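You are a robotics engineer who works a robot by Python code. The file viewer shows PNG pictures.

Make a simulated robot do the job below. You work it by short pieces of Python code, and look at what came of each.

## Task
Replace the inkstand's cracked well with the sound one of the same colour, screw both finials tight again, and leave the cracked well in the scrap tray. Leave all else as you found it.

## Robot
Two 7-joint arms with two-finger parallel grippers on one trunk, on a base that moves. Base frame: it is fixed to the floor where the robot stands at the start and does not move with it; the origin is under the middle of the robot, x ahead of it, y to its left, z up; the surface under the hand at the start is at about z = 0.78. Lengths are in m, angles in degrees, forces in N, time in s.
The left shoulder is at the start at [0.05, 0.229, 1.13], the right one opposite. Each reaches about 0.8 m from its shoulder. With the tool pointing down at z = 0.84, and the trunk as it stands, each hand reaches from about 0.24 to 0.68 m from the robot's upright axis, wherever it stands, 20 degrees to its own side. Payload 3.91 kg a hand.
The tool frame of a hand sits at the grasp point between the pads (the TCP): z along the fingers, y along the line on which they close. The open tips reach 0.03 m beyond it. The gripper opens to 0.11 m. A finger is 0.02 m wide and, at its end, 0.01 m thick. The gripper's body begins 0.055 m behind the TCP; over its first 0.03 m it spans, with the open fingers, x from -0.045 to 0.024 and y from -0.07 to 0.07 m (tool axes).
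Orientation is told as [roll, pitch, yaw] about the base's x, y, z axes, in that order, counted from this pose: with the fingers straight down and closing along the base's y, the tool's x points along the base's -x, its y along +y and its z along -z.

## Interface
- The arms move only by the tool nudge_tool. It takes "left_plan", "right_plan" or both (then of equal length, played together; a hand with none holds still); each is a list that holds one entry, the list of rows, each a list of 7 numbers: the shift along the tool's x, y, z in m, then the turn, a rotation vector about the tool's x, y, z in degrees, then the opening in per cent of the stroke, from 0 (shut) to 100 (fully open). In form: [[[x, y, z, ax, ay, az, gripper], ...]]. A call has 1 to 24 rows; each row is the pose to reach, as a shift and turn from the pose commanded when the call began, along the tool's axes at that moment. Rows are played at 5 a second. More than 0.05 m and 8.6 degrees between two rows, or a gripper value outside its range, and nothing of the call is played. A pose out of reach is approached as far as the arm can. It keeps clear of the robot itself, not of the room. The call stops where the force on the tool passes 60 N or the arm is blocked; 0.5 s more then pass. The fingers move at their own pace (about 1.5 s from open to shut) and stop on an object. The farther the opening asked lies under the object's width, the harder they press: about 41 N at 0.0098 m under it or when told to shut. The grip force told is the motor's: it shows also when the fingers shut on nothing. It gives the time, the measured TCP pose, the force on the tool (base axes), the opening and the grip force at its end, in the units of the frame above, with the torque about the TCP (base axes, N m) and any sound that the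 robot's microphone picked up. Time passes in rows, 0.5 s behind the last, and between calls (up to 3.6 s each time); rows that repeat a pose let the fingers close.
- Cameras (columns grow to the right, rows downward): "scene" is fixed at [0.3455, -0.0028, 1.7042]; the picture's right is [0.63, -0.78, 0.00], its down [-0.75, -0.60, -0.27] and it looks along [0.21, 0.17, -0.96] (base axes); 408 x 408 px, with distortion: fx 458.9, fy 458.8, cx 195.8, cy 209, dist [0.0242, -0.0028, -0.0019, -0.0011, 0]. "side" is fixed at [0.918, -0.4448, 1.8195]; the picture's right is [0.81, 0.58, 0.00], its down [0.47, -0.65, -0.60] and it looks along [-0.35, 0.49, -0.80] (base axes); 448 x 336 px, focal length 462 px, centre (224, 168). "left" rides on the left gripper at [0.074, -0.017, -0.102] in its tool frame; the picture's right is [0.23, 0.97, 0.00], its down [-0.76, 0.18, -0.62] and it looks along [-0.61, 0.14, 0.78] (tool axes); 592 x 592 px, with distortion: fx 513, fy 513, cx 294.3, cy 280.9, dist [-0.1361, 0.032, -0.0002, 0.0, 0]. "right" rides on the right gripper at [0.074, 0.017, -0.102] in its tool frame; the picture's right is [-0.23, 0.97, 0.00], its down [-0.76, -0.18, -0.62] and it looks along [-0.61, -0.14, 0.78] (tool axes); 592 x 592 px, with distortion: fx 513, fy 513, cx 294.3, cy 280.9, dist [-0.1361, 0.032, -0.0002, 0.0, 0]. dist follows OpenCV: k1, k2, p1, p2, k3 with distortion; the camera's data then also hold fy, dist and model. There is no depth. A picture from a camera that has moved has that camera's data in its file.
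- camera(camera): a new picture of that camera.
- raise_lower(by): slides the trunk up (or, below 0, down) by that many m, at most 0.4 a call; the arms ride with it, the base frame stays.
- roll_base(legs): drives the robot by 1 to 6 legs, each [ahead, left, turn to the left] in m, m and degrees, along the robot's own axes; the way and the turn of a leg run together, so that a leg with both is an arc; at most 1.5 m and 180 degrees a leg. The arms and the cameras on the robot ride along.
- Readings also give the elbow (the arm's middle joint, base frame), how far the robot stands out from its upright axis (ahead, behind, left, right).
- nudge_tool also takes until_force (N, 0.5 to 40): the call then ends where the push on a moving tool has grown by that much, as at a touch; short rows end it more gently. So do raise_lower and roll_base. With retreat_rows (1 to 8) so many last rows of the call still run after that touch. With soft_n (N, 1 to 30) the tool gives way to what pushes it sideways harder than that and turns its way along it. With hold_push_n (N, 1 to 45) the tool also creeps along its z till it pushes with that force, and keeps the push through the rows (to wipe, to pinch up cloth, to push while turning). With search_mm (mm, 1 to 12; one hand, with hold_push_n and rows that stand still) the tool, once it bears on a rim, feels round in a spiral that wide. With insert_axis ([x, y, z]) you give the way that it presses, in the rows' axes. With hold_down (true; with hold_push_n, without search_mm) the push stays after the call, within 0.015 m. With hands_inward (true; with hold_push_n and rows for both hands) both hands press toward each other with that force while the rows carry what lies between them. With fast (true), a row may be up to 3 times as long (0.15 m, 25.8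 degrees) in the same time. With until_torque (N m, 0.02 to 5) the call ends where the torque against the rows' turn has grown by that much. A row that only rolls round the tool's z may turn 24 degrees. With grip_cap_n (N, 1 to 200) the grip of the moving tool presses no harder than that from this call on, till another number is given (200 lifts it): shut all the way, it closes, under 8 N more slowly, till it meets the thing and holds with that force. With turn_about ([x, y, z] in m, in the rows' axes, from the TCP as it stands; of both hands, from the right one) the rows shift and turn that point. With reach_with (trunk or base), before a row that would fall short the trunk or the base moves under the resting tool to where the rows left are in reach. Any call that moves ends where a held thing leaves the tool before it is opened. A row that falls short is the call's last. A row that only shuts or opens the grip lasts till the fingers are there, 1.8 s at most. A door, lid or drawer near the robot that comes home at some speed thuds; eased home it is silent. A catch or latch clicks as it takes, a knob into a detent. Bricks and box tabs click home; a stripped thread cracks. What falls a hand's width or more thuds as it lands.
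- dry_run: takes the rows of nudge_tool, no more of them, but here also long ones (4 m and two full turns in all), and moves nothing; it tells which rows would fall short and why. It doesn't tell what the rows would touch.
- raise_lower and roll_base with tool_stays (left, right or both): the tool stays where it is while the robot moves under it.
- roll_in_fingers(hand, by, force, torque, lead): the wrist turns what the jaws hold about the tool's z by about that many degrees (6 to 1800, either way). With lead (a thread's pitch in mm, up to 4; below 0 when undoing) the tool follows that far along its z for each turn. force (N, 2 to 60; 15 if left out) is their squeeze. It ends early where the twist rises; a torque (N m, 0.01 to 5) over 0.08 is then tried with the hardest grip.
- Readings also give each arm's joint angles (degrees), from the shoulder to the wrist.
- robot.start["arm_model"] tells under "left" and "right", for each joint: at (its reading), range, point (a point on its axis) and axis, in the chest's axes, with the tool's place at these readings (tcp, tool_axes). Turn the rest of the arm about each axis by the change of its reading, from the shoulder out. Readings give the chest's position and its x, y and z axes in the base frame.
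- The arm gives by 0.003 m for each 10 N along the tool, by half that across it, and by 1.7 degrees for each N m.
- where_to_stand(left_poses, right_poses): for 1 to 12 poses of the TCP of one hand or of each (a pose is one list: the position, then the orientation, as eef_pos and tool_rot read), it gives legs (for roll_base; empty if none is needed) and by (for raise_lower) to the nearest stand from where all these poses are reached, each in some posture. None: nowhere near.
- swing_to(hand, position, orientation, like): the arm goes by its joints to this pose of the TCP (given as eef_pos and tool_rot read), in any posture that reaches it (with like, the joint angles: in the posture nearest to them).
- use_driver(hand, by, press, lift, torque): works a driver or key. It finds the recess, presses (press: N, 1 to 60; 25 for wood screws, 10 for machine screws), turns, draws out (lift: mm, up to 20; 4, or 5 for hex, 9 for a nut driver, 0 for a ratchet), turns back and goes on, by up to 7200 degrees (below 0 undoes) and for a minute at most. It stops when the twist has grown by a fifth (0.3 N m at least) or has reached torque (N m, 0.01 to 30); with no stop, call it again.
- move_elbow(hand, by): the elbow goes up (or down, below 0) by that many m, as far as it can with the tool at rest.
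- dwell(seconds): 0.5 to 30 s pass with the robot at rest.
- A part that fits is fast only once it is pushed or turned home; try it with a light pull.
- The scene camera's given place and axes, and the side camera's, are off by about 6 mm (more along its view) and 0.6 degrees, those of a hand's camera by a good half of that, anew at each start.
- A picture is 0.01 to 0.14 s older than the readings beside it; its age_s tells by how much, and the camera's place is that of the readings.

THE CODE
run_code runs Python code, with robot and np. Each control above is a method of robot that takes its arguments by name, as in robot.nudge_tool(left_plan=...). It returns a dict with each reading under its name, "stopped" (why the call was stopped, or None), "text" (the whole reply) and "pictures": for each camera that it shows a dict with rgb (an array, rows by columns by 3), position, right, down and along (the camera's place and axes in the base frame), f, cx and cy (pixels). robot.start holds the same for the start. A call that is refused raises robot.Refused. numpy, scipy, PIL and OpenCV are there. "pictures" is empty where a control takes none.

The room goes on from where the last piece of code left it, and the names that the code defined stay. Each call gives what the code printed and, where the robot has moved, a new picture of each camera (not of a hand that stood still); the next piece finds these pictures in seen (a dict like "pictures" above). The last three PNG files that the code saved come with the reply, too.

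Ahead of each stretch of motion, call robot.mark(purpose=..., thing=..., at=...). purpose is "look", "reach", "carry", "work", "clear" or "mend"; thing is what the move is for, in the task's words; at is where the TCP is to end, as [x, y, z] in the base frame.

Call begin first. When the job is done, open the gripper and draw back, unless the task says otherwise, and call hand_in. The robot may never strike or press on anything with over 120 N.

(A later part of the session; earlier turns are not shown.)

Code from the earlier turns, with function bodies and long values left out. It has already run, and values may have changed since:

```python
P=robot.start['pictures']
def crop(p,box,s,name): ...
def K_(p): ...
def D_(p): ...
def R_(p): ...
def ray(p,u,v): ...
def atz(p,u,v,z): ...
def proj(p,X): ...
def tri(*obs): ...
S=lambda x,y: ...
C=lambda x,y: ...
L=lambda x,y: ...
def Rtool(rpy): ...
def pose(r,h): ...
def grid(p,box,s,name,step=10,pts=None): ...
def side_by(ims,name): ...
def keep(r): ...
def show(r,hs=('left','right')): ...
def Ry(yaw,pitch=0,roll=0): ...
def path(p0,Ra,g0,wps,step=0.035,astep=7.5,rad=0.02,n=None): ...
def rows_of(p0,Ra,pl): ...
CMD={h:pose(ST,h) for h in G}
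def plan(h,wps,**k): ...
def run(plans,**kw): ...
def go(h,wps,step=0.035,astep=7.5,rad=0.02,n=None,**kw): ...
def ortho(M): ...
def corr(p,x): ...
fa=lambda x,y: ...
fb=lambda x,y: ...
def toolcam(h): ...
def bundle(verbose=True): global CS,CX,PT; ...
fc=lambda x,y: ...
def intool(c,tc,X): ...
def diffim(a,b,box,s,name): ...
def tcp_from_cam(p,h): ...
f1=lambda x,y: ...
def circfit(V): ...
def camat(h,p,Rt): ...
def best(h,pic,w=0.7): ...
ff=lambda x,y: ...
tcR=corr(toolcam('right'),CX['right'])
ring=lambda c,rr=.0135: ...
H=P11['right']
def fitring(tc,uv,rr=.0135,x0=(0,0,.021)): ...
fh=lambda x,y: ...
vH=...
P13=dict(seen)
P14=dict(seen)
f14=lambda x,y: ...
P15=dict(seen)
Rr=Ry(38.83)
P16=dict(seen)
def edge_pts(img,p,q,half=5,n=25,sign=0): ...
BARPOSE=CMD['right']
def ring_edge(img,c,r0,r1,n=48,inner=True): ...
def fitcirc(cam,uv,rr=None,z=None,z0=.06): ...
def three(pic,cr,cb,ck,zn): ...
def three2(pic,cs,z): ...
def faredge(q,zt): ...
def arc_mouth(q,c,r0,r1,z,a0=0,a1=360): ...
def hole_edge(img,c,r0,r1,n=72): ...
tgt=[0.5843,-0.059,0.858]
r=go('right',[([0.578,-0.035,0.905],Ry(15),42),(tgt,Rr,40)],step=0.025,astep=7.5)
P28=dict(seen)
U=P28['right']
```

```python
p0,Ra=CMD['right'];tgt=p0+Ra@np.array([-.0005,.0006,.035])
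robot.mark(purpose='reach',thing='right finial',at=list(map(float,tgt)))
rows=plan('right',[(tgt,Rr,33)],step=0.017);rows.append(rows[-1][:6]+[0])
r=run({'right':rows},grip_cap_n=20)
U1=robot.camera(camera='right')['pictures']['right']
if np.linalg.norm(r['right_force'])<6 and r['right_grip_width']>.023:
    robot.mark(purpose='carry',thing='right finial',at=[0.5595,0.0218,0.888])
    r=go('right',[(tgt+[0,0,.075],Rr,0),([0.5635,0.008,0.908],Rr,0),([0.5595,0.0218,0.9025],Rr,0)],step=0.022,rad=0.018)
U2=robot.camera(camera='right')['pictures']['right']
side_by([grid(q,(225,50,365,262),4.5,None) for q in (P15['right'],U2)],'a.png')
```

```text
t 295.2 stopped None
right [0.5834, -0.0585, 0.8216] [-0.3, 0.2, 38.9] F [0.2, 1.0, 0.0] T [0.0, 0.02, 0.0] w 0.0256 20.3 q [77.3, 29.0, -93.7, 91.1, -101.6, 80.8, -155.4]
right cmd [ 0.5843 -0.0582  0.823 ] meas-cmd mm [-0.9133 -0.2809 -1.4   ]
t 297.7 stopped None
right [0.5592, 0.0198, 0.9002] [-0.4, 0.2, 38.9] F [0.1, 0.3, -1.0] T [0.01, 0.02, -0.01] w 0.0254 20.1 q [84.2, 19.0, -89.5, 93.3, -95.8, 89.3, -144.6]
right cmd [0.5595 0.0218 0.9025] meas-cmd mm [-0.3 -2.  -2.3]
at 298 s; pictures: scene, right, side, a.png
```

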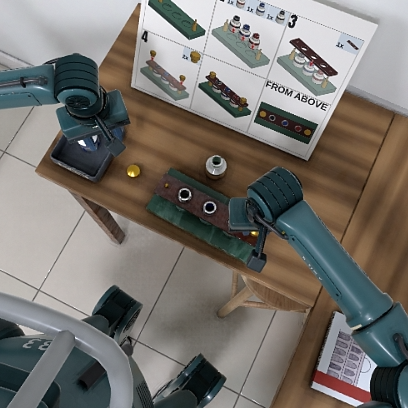

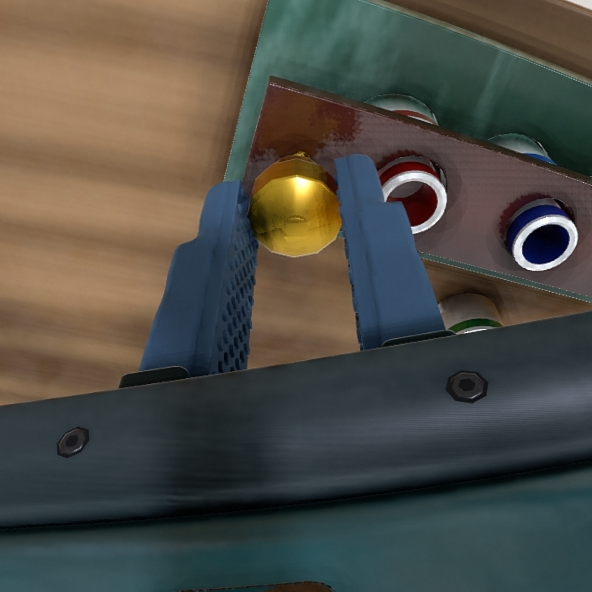

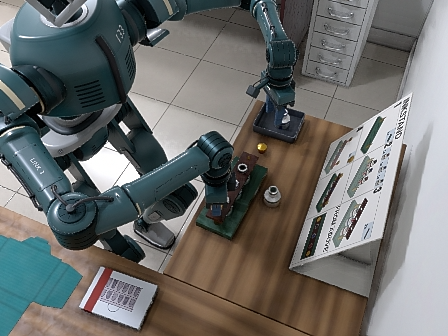

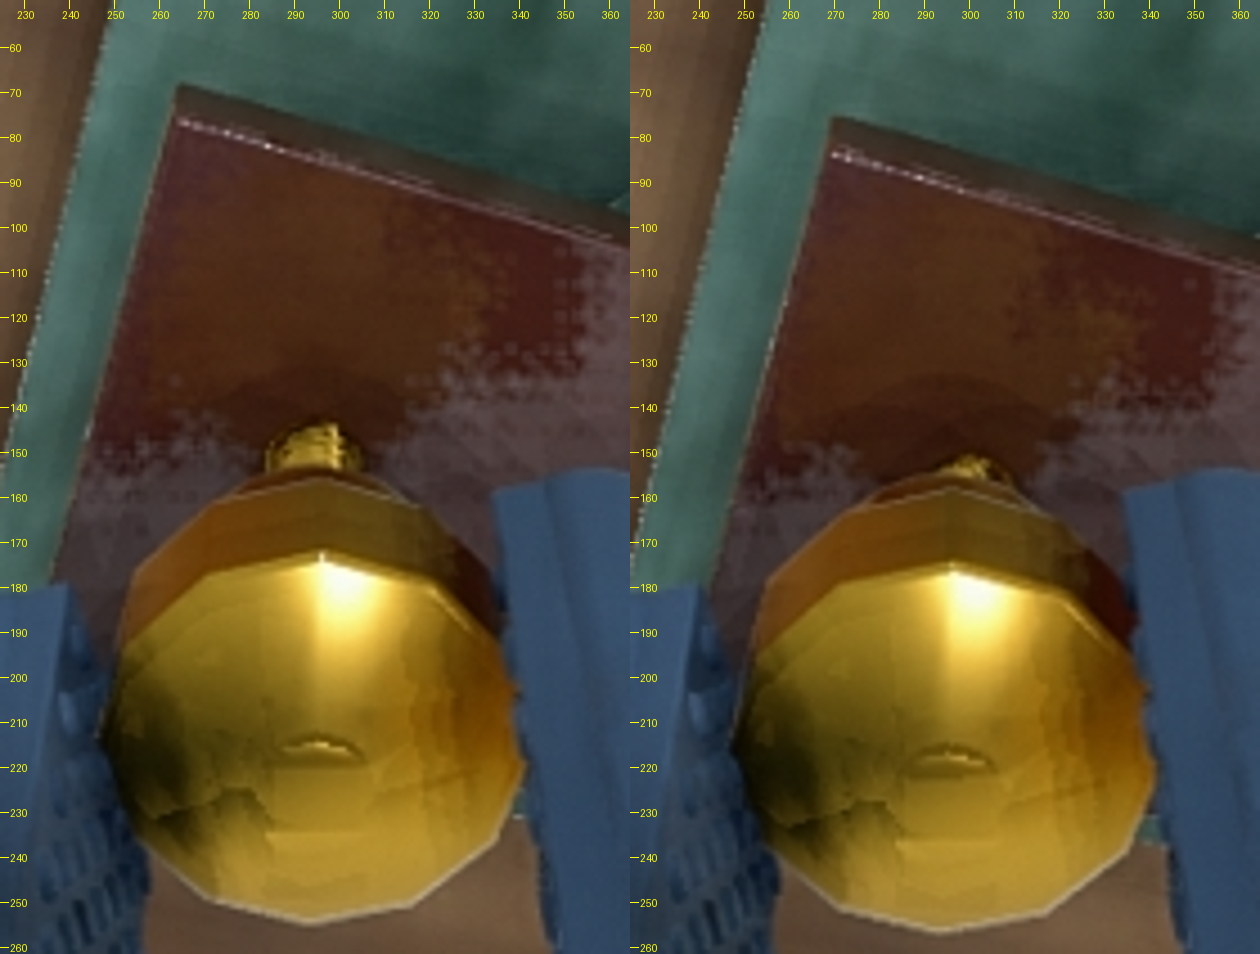

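```python
P29=dict(seen);U2=P29['right']
def mouth(q,tc,c,r0,r1,z0,keepidx=None,n=72):
    e=ring_edge(q['rgb'],c,r0,r1,n=n)
    if keepidx is not None:e=e[keepidx]
    return fitcirc(tc,e,rr=.00882,z0=z0)[0],e
idx=[*range(0,17),*range(42,72)]
res={}
for n_,q,cr,cb in(('P15',P15['right'],(409,192),(540,235)),('U2',U2,(414,201),(545,243))):
    xr,e_r=mouth(q,tcR,cr,16,32,.05,idx);xb,e_b=mouth(q,tcR,cb,14,33,.05)
    res[n_]=(e_r,e_b);print(n_,'red',xr*1000,'blue',xb*1000,tcp_from_cam(q,'right'))
    for z in (.048,.049,.05,.051):
        a_=fitcirc(tcR,e_r,z=z)[0];b_=fitcirc(tcR,e_b,z=z)[0];print('   z',z,a_*1000,b_*1000,'spacing',np.linalg.norm(a_[:2]-b_[:2])*1000,'stud',(a_[:2]+(a_[:2]-b_[:2])*40/55)*1000)
side_by([grid(P15['right'],(370,140,592,285),3.5,None,pts=np.r_[res['P15']]),grid(U2,(370,140,592,285),3.5,None,pts=np.r_[res['U2']])],'a.png')
side_by([grid(q,(270,130,325,170),13,None,step=5) for q in (P15['right'],U2)],'b.png')
```

```text
P15 red [-18.6635  34.8637  50.3558] blue [-45.5417  82.5432  50.5838] (array([0.5594, 0.0214, 0.9021]), array([-0.1377,  0.063 , 39.0499]))
   z 0.048 [-17.2507  34.567    8.683 ] [-43.5382  81.4081   8.67  ] spacing 53.713337814117146 stud [1.8675 0.5007]
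   z 0.049 [-17.8503  34.6931   8.741 ] [-44.3136  81.8474   8.7279] spacing 54.07254144160507 stud [1.3957 0.399 ]
   z 0.05 [-18.45    34.8191   8.7991] [-45.0891  82.2867   8.7859] spacing 54.43174522874463 stud [0.9239 0.2972]
   z 0.051 [-19.0496  34.9452   8.8572] [-45.8645  82.726    8.8439] spacing 54.79094916307843 stud [0.4521 0.1955]
U2 red [-20.1128  35.6187  46.8636] blue [-47.3857  82.924   46.815 ] (array([0.5585, 0.0206, 0.9008]), array([-0.3958,  0.2526, 38.8979]))
   z 0.048 [-20.8212  35.7715   8.8872] [-48.3427  83.4609   8.8901] spacing 55.060944554451595 stud [-0.8056  1.0883]
   z 0.049 [-21.4447  35.9056   8.9467] [-49.1502  83.9139   8.9496] spacing 55.42915299086744 stud [-1.2953  0.9905]
   z 0.05 [-22.0682  36.0398   9.0061] [-49.9578  84.367    9.009 ] spacing 55.79736139178586 stud [-1.7849  0.8927]
   z 0.051 [-22.6917  36.1739   9.0655] [-50.7653  84.82     9.0684] spacing 56.165569750925236 stud [-2.2746  0.7949]
at 298 s; pictures: a.png, b.png
```

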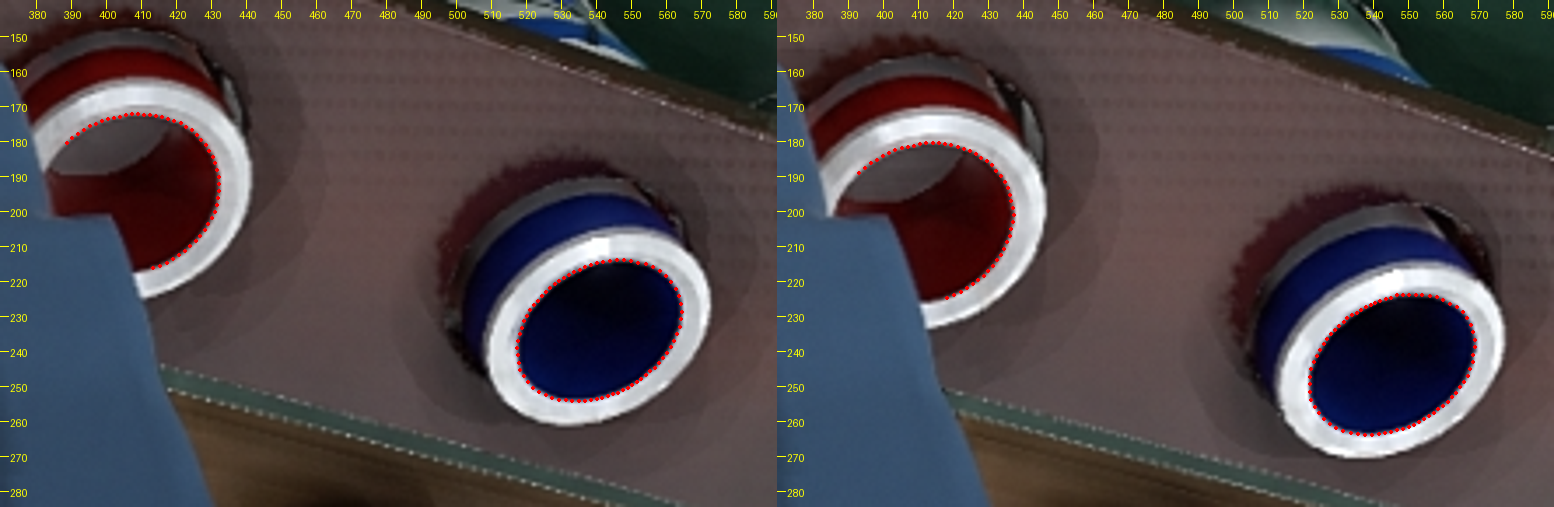

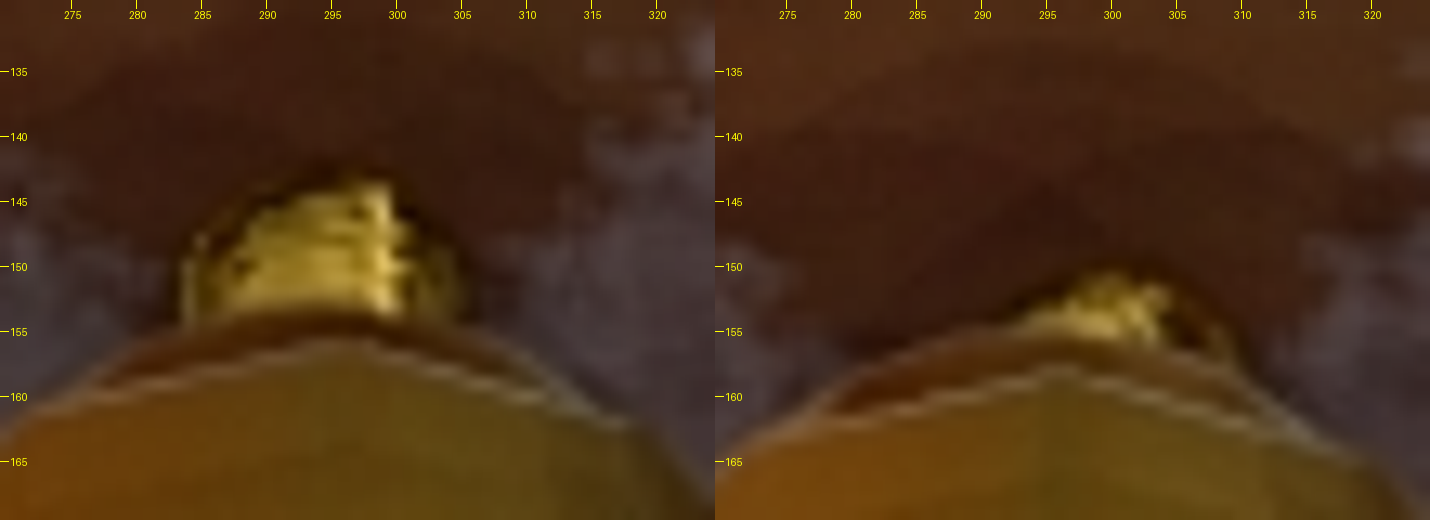

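```python
CMD['right']=(np.array([0.5588,0.0205,0.9000]),Rtool([-0.33,0.2,38.9]))
p0,Ra=CMD['right'];stud=p0+Ra@np.array([-.0010,.0011,.0485]);print(stud)
Rr=Ry(38.9)
pl=[(np.array([stud[0],stud[1],p0[2]-d]),Rr,0) for d in (.002,.004,.006,.008,.010,.012,.014,.016)]
robot.mark(purpose='carry',thing='right finial',at=[float(stud[0]),float(stud[1]),0.888])
r=run({'right':rows_of(p0,Ra,pl)},until_force=3)
U3=robot.camera(camera='right')['pictures']['right']
xr,e_r=mouth(U3,tcR,(418,213),16,34,.04,[*range(0,12),*range(44,72)]);xb,e_b=mouth(U3,tcR,(557,260),14,34,.04);print(xr*1000,xb*1000,tcp_from_cam(U3,'right'))
side_by([grid(q,(225,50,365,262),4,None) for q in (P13['right'],U2,U3)],'a.png')
```

```text
[0.5589 0.0217 0.8515]
t 299.5 stopped stopped in row 7 (right hand): the force on the tool changed by as much as was asked; the commanded pose now lies on the row's line, as far along as the tool got
right [0.5598, 0.0227, 0.8913] [0.1, -0.3, 38.9] F [0.1, -1.3, -0.3] T [0.02, -0.01, -0.01] w 0.0254 19.4 q [83.2, 19.1, -89.9, 93.1, -96.5, 88.0, -144.8]
right cmd [0.5598 0.0227 0.8913] meas-cmd mm [0. 0. 0.]
[-19.3047  34.488   39.6848] [-37.945   77.1231  28.9084] (array([0.5579, 0.0202, 0.8905]), array([ 0.2531, -0.217 , 38.9369]))
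at 300 s; pictures: scene, right, side, a.png
```

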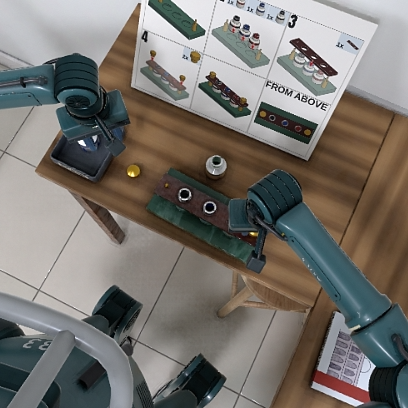

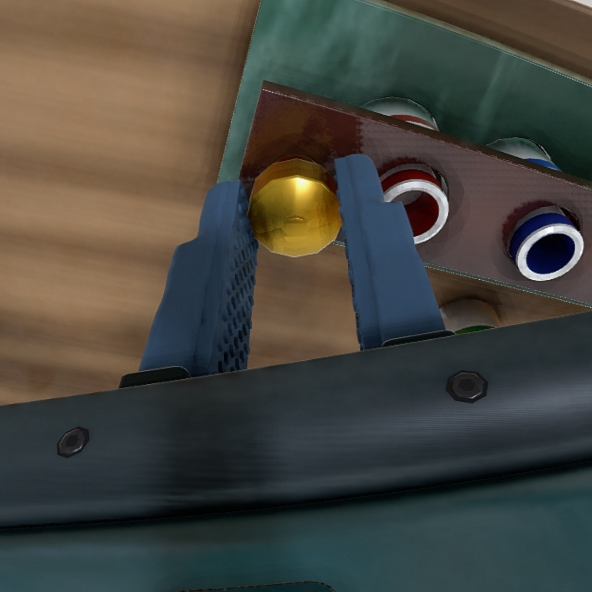

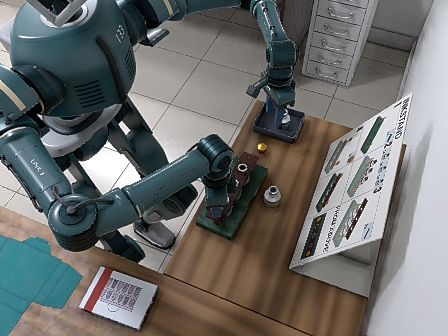

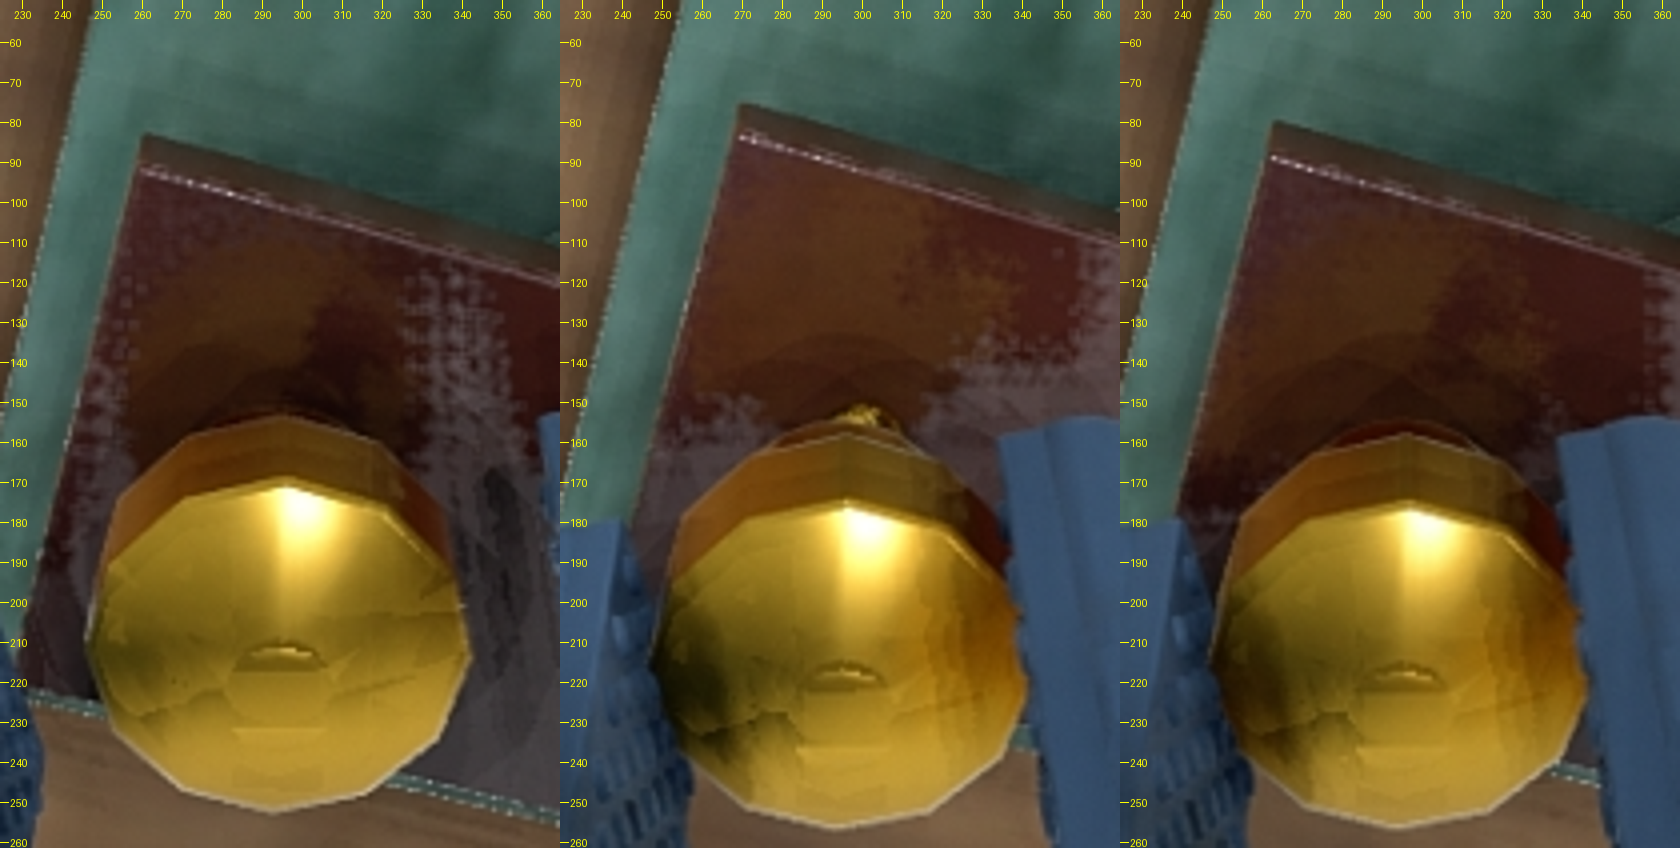

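```python
P30=dict(seen);U3=P30['right']
xr3,e_r=mouth(U3,tcR,(414,211),16,34,.04,[*range(0,14),*range(44,72)]);xb3,e_b=mouth(U3,tcR,(549,250),14,34,.04);print('now',xr3*1000,xb3*1000)
xb14,e_b14=mouth(P14['right'],tcR,(551,249),14,34,.04);xb13,_=mouth(P13['right'],tcR,(556,255),14,34,.04);print('P14 blue',xb14*1000,'P13 blue',xb13*1000)
side_by([grid(P14['right'],(370,140,592,300),3.5,None,pts=e_b14),grid(U3,(370,140,592,300),3.5,None,pts=np.r_[e_r,e_b])],'a.png')
grid(U3,(235,140,355,262),8,'b.png',pts=proj(tcR,ring([0,0,.019],.0133)))
side_by([grid(q,(205,0,365,200),4.5,None) for q in (P14['right'],U3)],'c.png')
```

```text
now [-19.3642  34.5095  39.806 ] [-46.7774  82.0735  40.3606]
P14 blue [-44.8149  82.3521  38.8129] P13 blue [-44.1431  82.4945  35.4281]
at 300 s; pictures: a.png, b.png, c.png
```

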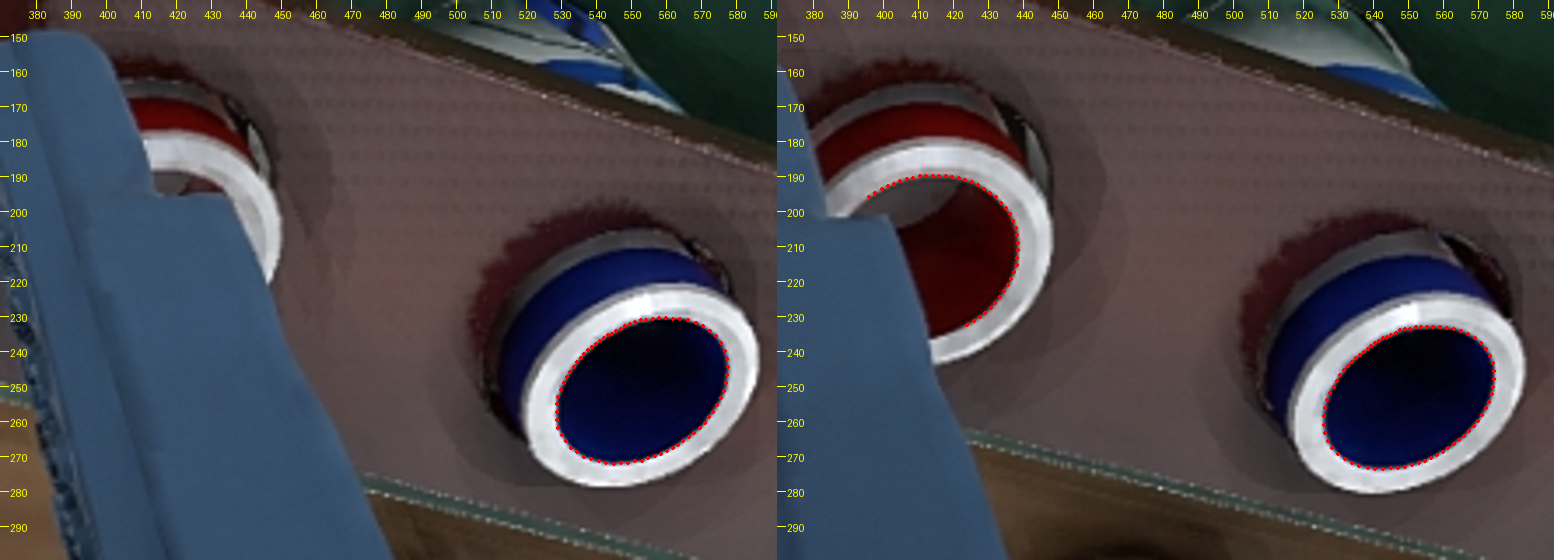

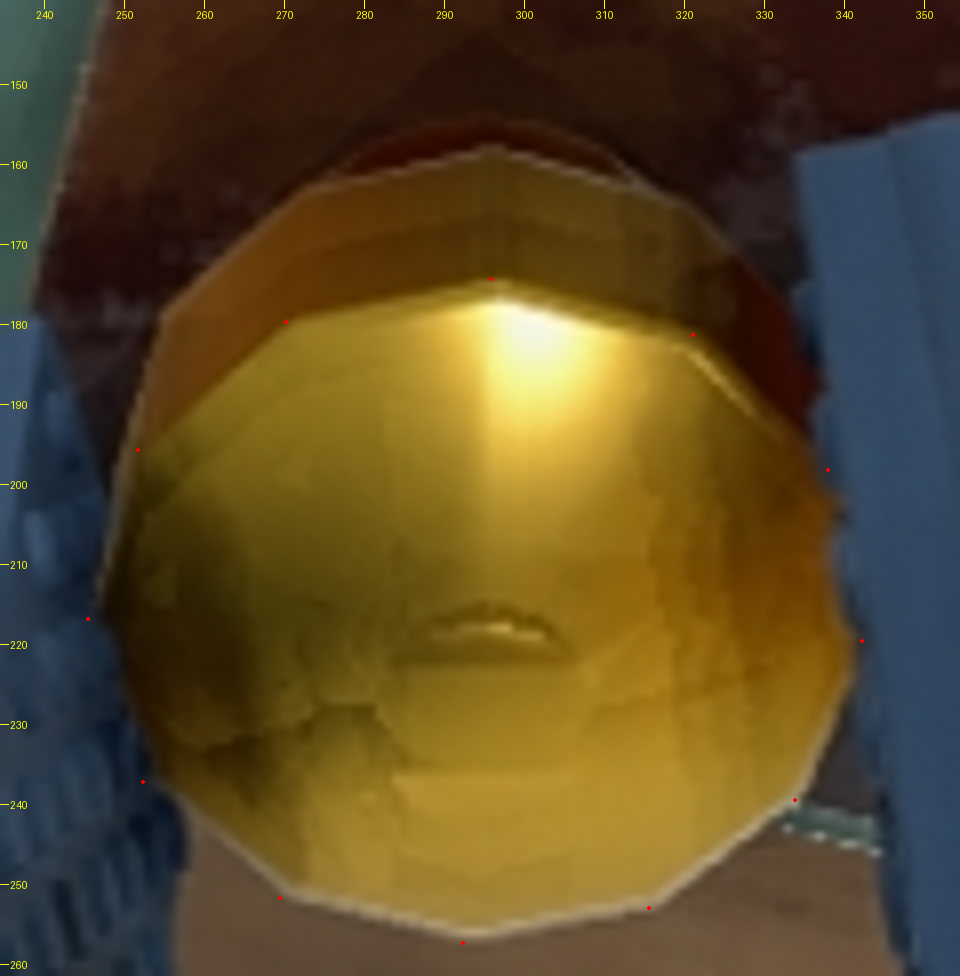

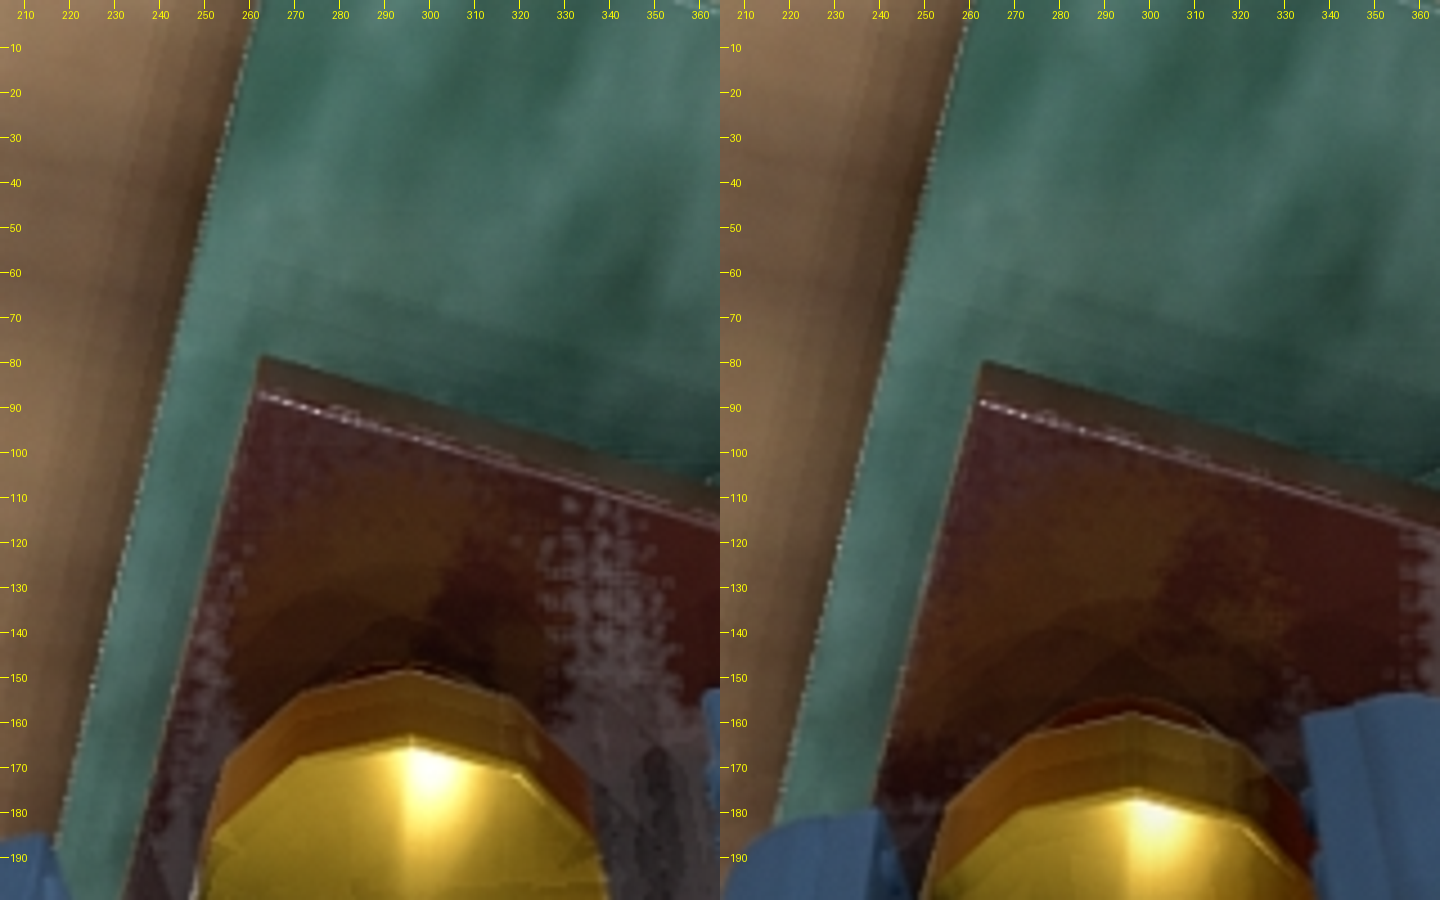

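```python
robot.mark(purpose='work',thing='right finial',at=[0.559,0.0217,0.887])
r=run({'right':[[0,0,0,0,0,0,0]]*2},hold_push_n=6,search_mm=2,grip_cap_n=40)
print(r['text'])
U4=robot.camera(camera='right')['pictures']['right']
side_by([grid(q,(225,50,365,262),4,None) for q in (P13['right'],U3,U4)],'a.png')
```

```text
t 316.6 stopped None
right [0.5577, 0.021, 0.8872] [0.0, -1.7, 37.9] F [5.9, -4.5, 4.4] T [0.01, 0.08, 0.02] w 0.0248 39.9 q [82.7, 19.9, -90.1, 94.6, -98.1, 86.8, -142.8]
right cmd [0.5577 0.021  0.8872] meas-cmd mm [0. 0. 0.]
clock: 316.6
left_eef_pos: [0.5158, 0.3501, 0.9048]
left_tool_rot: [-0.4, -0.2, 58.9]
left_force: [0.0, 0.0, -0.2]
left_mean force: [0.02, -0.01, 0.08]
left_torque: [0.0, 0.02, -0.03]
left_grip_width: 0.0409
left_finger_force: 0.0
left_joint angles: [64.6, 65.7, -66.2, 114.7, 80.7, -94.3, 105.3]
left_elbow: [0.2907, 0.5538, 1.0745]
right_eef_pos: [0.5577, 0.021, 0.8872]
right_tool_rot: [0.0, -1.7, 37.9]
right_force: [5.9, -4.5, 4.4]
right_mean force: [0.35, -0.47, 4.81]
right_torque: [0.01, 0.08, 0.02]
right_grip_width: 0.0248
right_finger_force: 39.9
right_joint angles: [82.7, 19.9, -90.1, 94.6, -98.1, 86.8, -142.8]
right_elbow: [0.4583, -0.2668, 1.0904]
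right joints allow a turn about the tool's z of: [320.0, -20.0]
the right tool went since the first touch: [-0.001, -0.0006, -0.0003]
trunk travel left (down, up): [-0.349, 0.154]
robot x, y, heading: [0.1132, 0.0506, 0.2]
stands out: [0.5, 0.295, 0.572, 0.37]
chest position: [0.1108, 0.0495, 1.1286]
chest axes: [[1.0, -0.0001, -0.0002], [0.0001, 1.0, 0.0002], [0.0002, -0.0002, 1.0]]
at 317 s; pictures: scene, right, side, a.png
```

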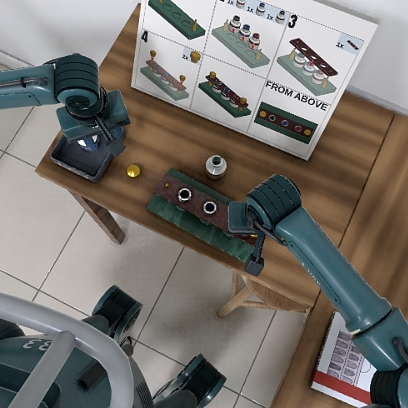

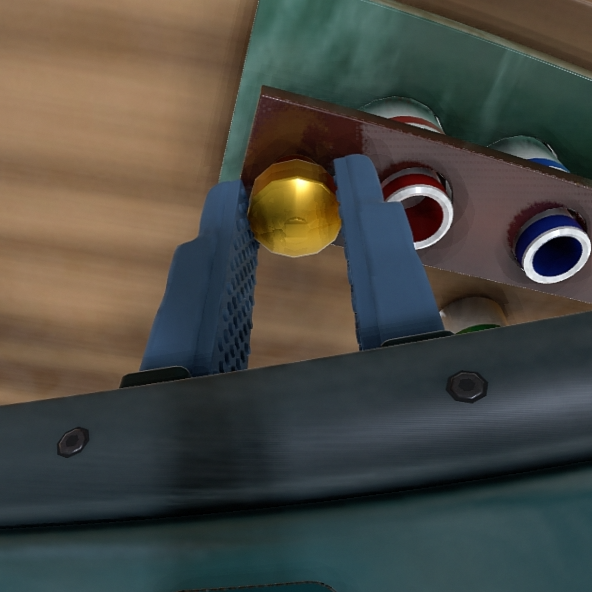

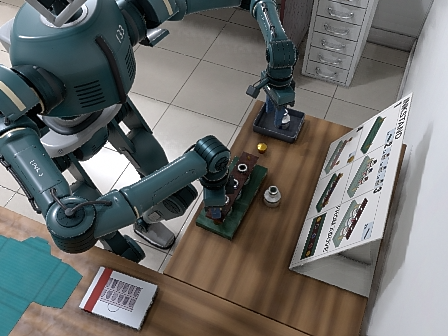

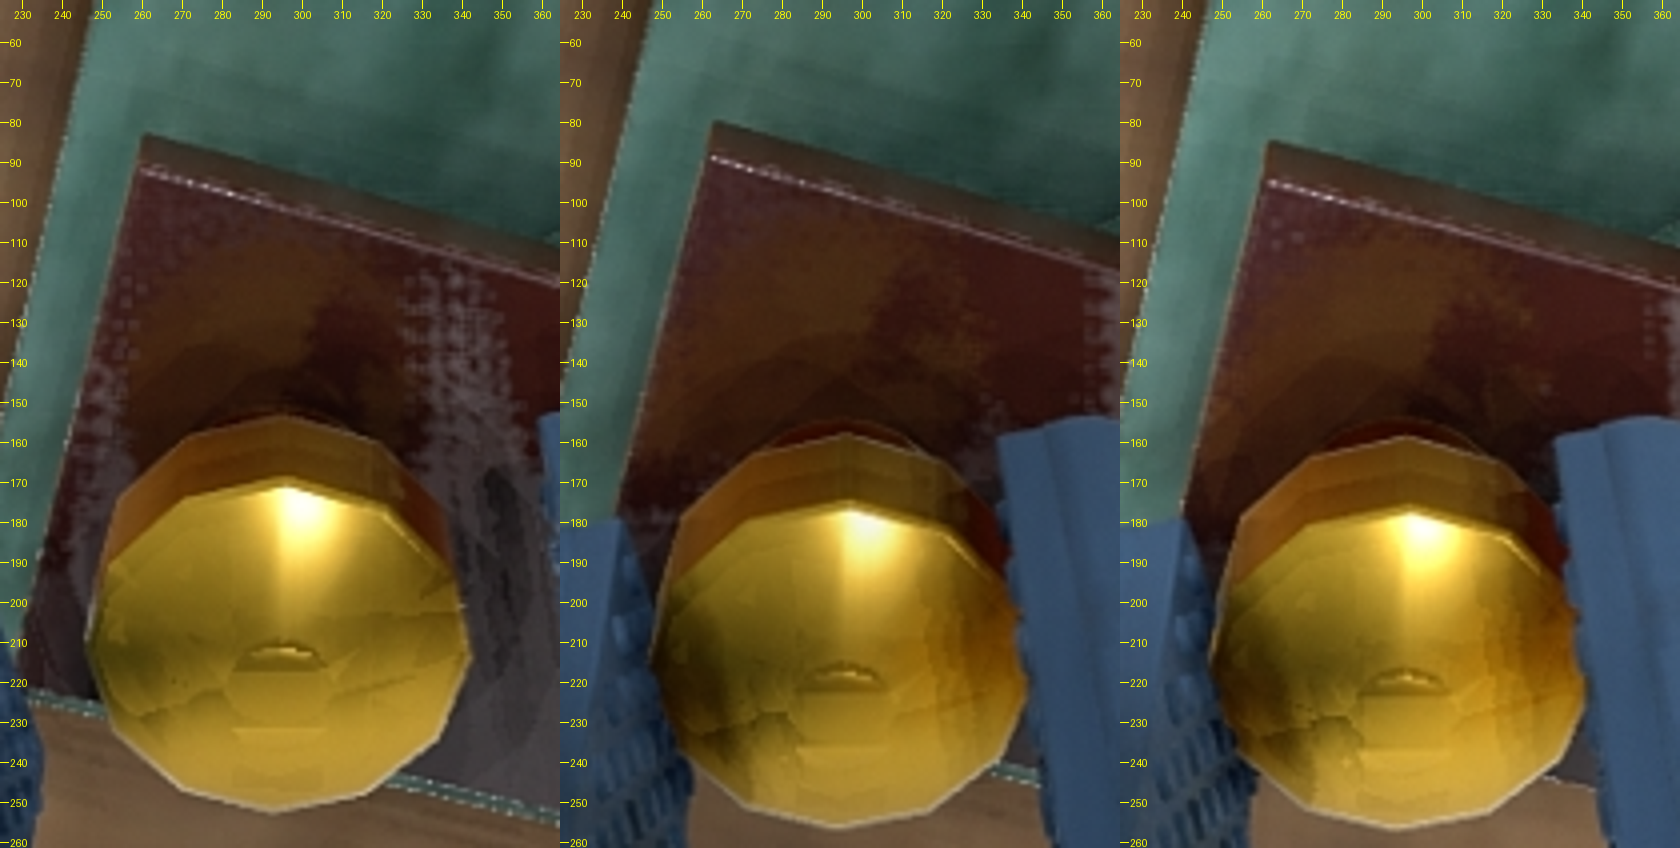

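```python
P31=dict(seen);print(tcp_from_cam(P31['right'],'right'))
diffim(P['scene'],P31['scene'],(140,150,290,275),3.2,'a.png')
p0,Ra=CMD['right'];piv=p0+Ra@np.array([0,0,.037]);Rr=Ry(38.0)
tgt=piv+np.array([.0008,-.0006,0])-Rr@np.array([0,0,.037])
robot.mark(purpose='work',thing='right finial',at=list(map(float,tgt)))
r=run({'right':rows_of(p0,Ra,[(tgt,Rr,0)])})
print(tcp_from_cam(robot.camera(camera='right')['pictures']['right'],'right'))
```

```text
(array([0.5568, 0.02  , 0.8872]), array([-0.0612, -1.5426, 37.7537]))
t 317.1 stopped None
right [0.5584, 0.0211, 0.8887] [0.0, 0.3, 38.6] F [1.4, -5.9, 6.4] T [-0.07, -0.18, -0.03] w 0.0248 40.2 q [82.9, 18.8, -90.2, 92.7, -96.8, 88.0, -144.4]
right cmd [0.5594 0.0211 0.8872] meas-cmd mm [-0.9661  0.0257  1.4837]
(array([0.5586, 0.0206, 0.887 ]), array([ 0.002 ,  0.2329, 38.6091]))
at 317 s; pictures: scene, side, a.png
```

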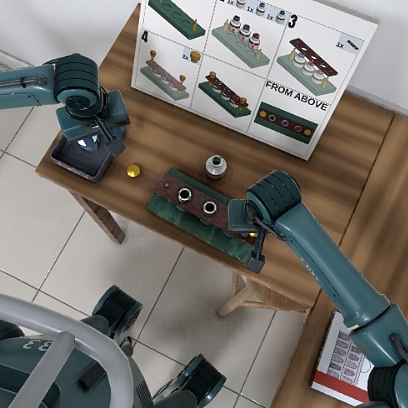

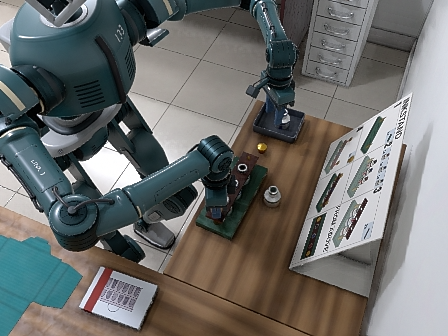

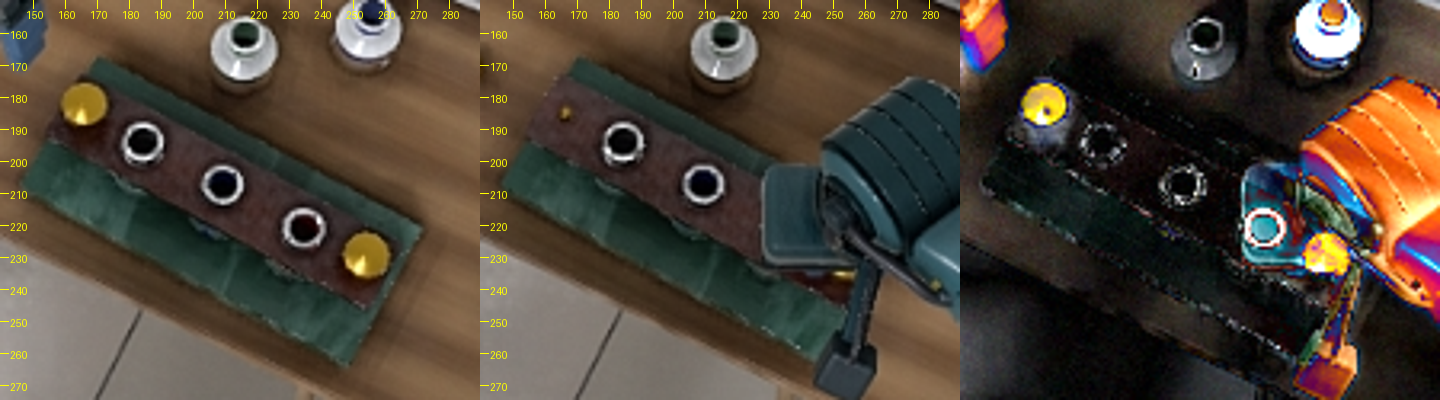

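```python
p0,Ra=CMD['right']
robot.mark(purpose='work',thing='right finial',at=[0.559,0.0205,0.884])
r=run({'right':rows_of(p0,Ra,[(p0+np.array([.0001,-.0007,.0004]),Ra,0)])})
r=keep(robot.roll_in_fingers(hand='right',by=1440,force=15,torque=0.3,lead=1.1))
print(r['text'])
```

```text
t 317.4 stopped None
right [0.5584, 0.021, 0.8887] [0.0, 0.1, 38.6] F [0.5, -4.4, 4.1] T [-0.06, -0.19, -0.04] w 0.0248 39.4 q [82.9, 18.8, -90.2, 92.7, -96.7, 88.0, -144.5]
right cmd [0.5595 0.0204 0.8876] meas-cmd mm [-1.0661  0.6257  1.0837]
clock: 384.8
left_eef_pos: [0.5156, 0.3504, 0.9049]
left_tool_rot: [-0.4, -0.1, 59.0]
left_force: [0.3, 0.1, -0.4]
left_mean force: [-0.06, 0.05, -0.03]
left_torque: [0.03, 0.01, 0.0]
left_grip_width: 0.0409
left_finger_force: 0.1
left_joint angles: [64.6, 65.7, -66.2, 114.6, 80.7, -94.3, 105.3]
left_elbow: [0.2907, 0.5538, 1.0745]
right_eef_pos: [0.56, 0.0223, 0.886]
right_tool_rot: [-0.3, -0.7, -168.1]
right_force: [0.1, 0.4, 0.4]
right_mean force: [0.09, 0.05, -0.03]
right_torque: [-0.01, -0.04, 0.01]
right_grip_width: 0.0401
right_finger_force: 0.1
right_joint angles: [76.5, 18.3, -82.5, 92.0, -101.9, 93.7, 60.6]
right_elbow: [0.4535, -0.257, 1.0562]
trunk travel left (down, up): [-0.349, 0.154]
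robot x, y, heading: [0.1133, 0.0507, 0.2]
stands out: [0.552, 0.295, 0.573, 0.367]
chest position: [0.1107, 0.0498, 1.1286]
chest axes: [[1.0, 0.0, 0.0], [0.0, 1.0, 0.0], [0.0, 0.0, 1.0]]
fingers rolled: 1101.0
strokes: 8
stopped: the twist at the wrist rose to the torque asked for
at 385 s; pictures: scene, right, side
```

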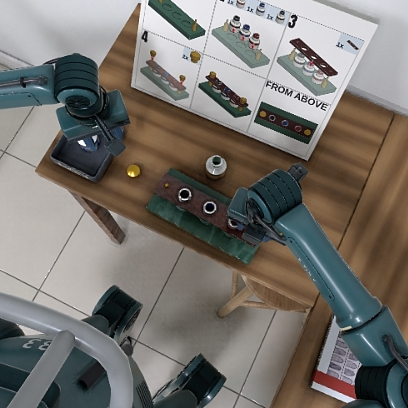

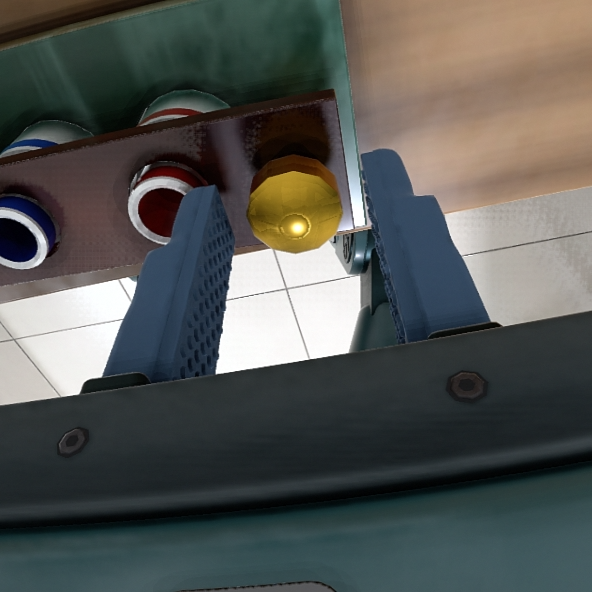

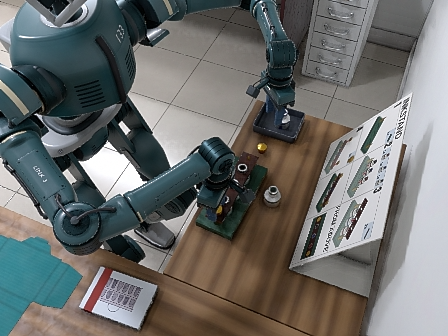

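```python
P32=dict(seen);Vv=P32['right'];print(tcp_from_cam(Vv,'right'))
diffim(P['scene'],P32['scene'],(140,150,290,275),3.2,'a.png')
grid(Vv,(235,140,355,262),8,'b.png',pts=proj(tcR,ring([0,0,.021],.0133)))
xb,e_b=mouth(Vv,tcR,(10,238),12,34,.035,[*range(0,22),*range(52,72)]);xr,e_r=mouth(Vv,tcR,(166,212),16,36,.035,[*range(18,58)]);print(xr*1000,xb*1000)
grid(Vv,(0,70,380,290),4,'c.png',pts=np.r_[e_b,e_r])
x11,_=mouth(H,tcR,(377.5,75),20,42,.035);print('before: red',x11*1000,'finial',fitring(tcR,[fh(*v) for v in vH],rr=.0133))
```

```text
(array([0.5591, 0.0214, 0.8855]), array([  -0.3092,   -0.7621, -168.1039]))
code41:13: RuntimeWarning: invalid value encountered in divide
  out.append(np.array(c)+d*(w@s[j])/w.sum())
[  1.7573 -40.0661  34.4471] [  4.3687 -95.1391  34.9188]
before: red [28.3162 29.1685 34.5703] finial (array([0.0006, 0.0015, 0.021 ]), np.float64(14.454125701551611), np.float64(0.5587023213138083))
at 385 s; pictures: a.png, b.png, c.png
```

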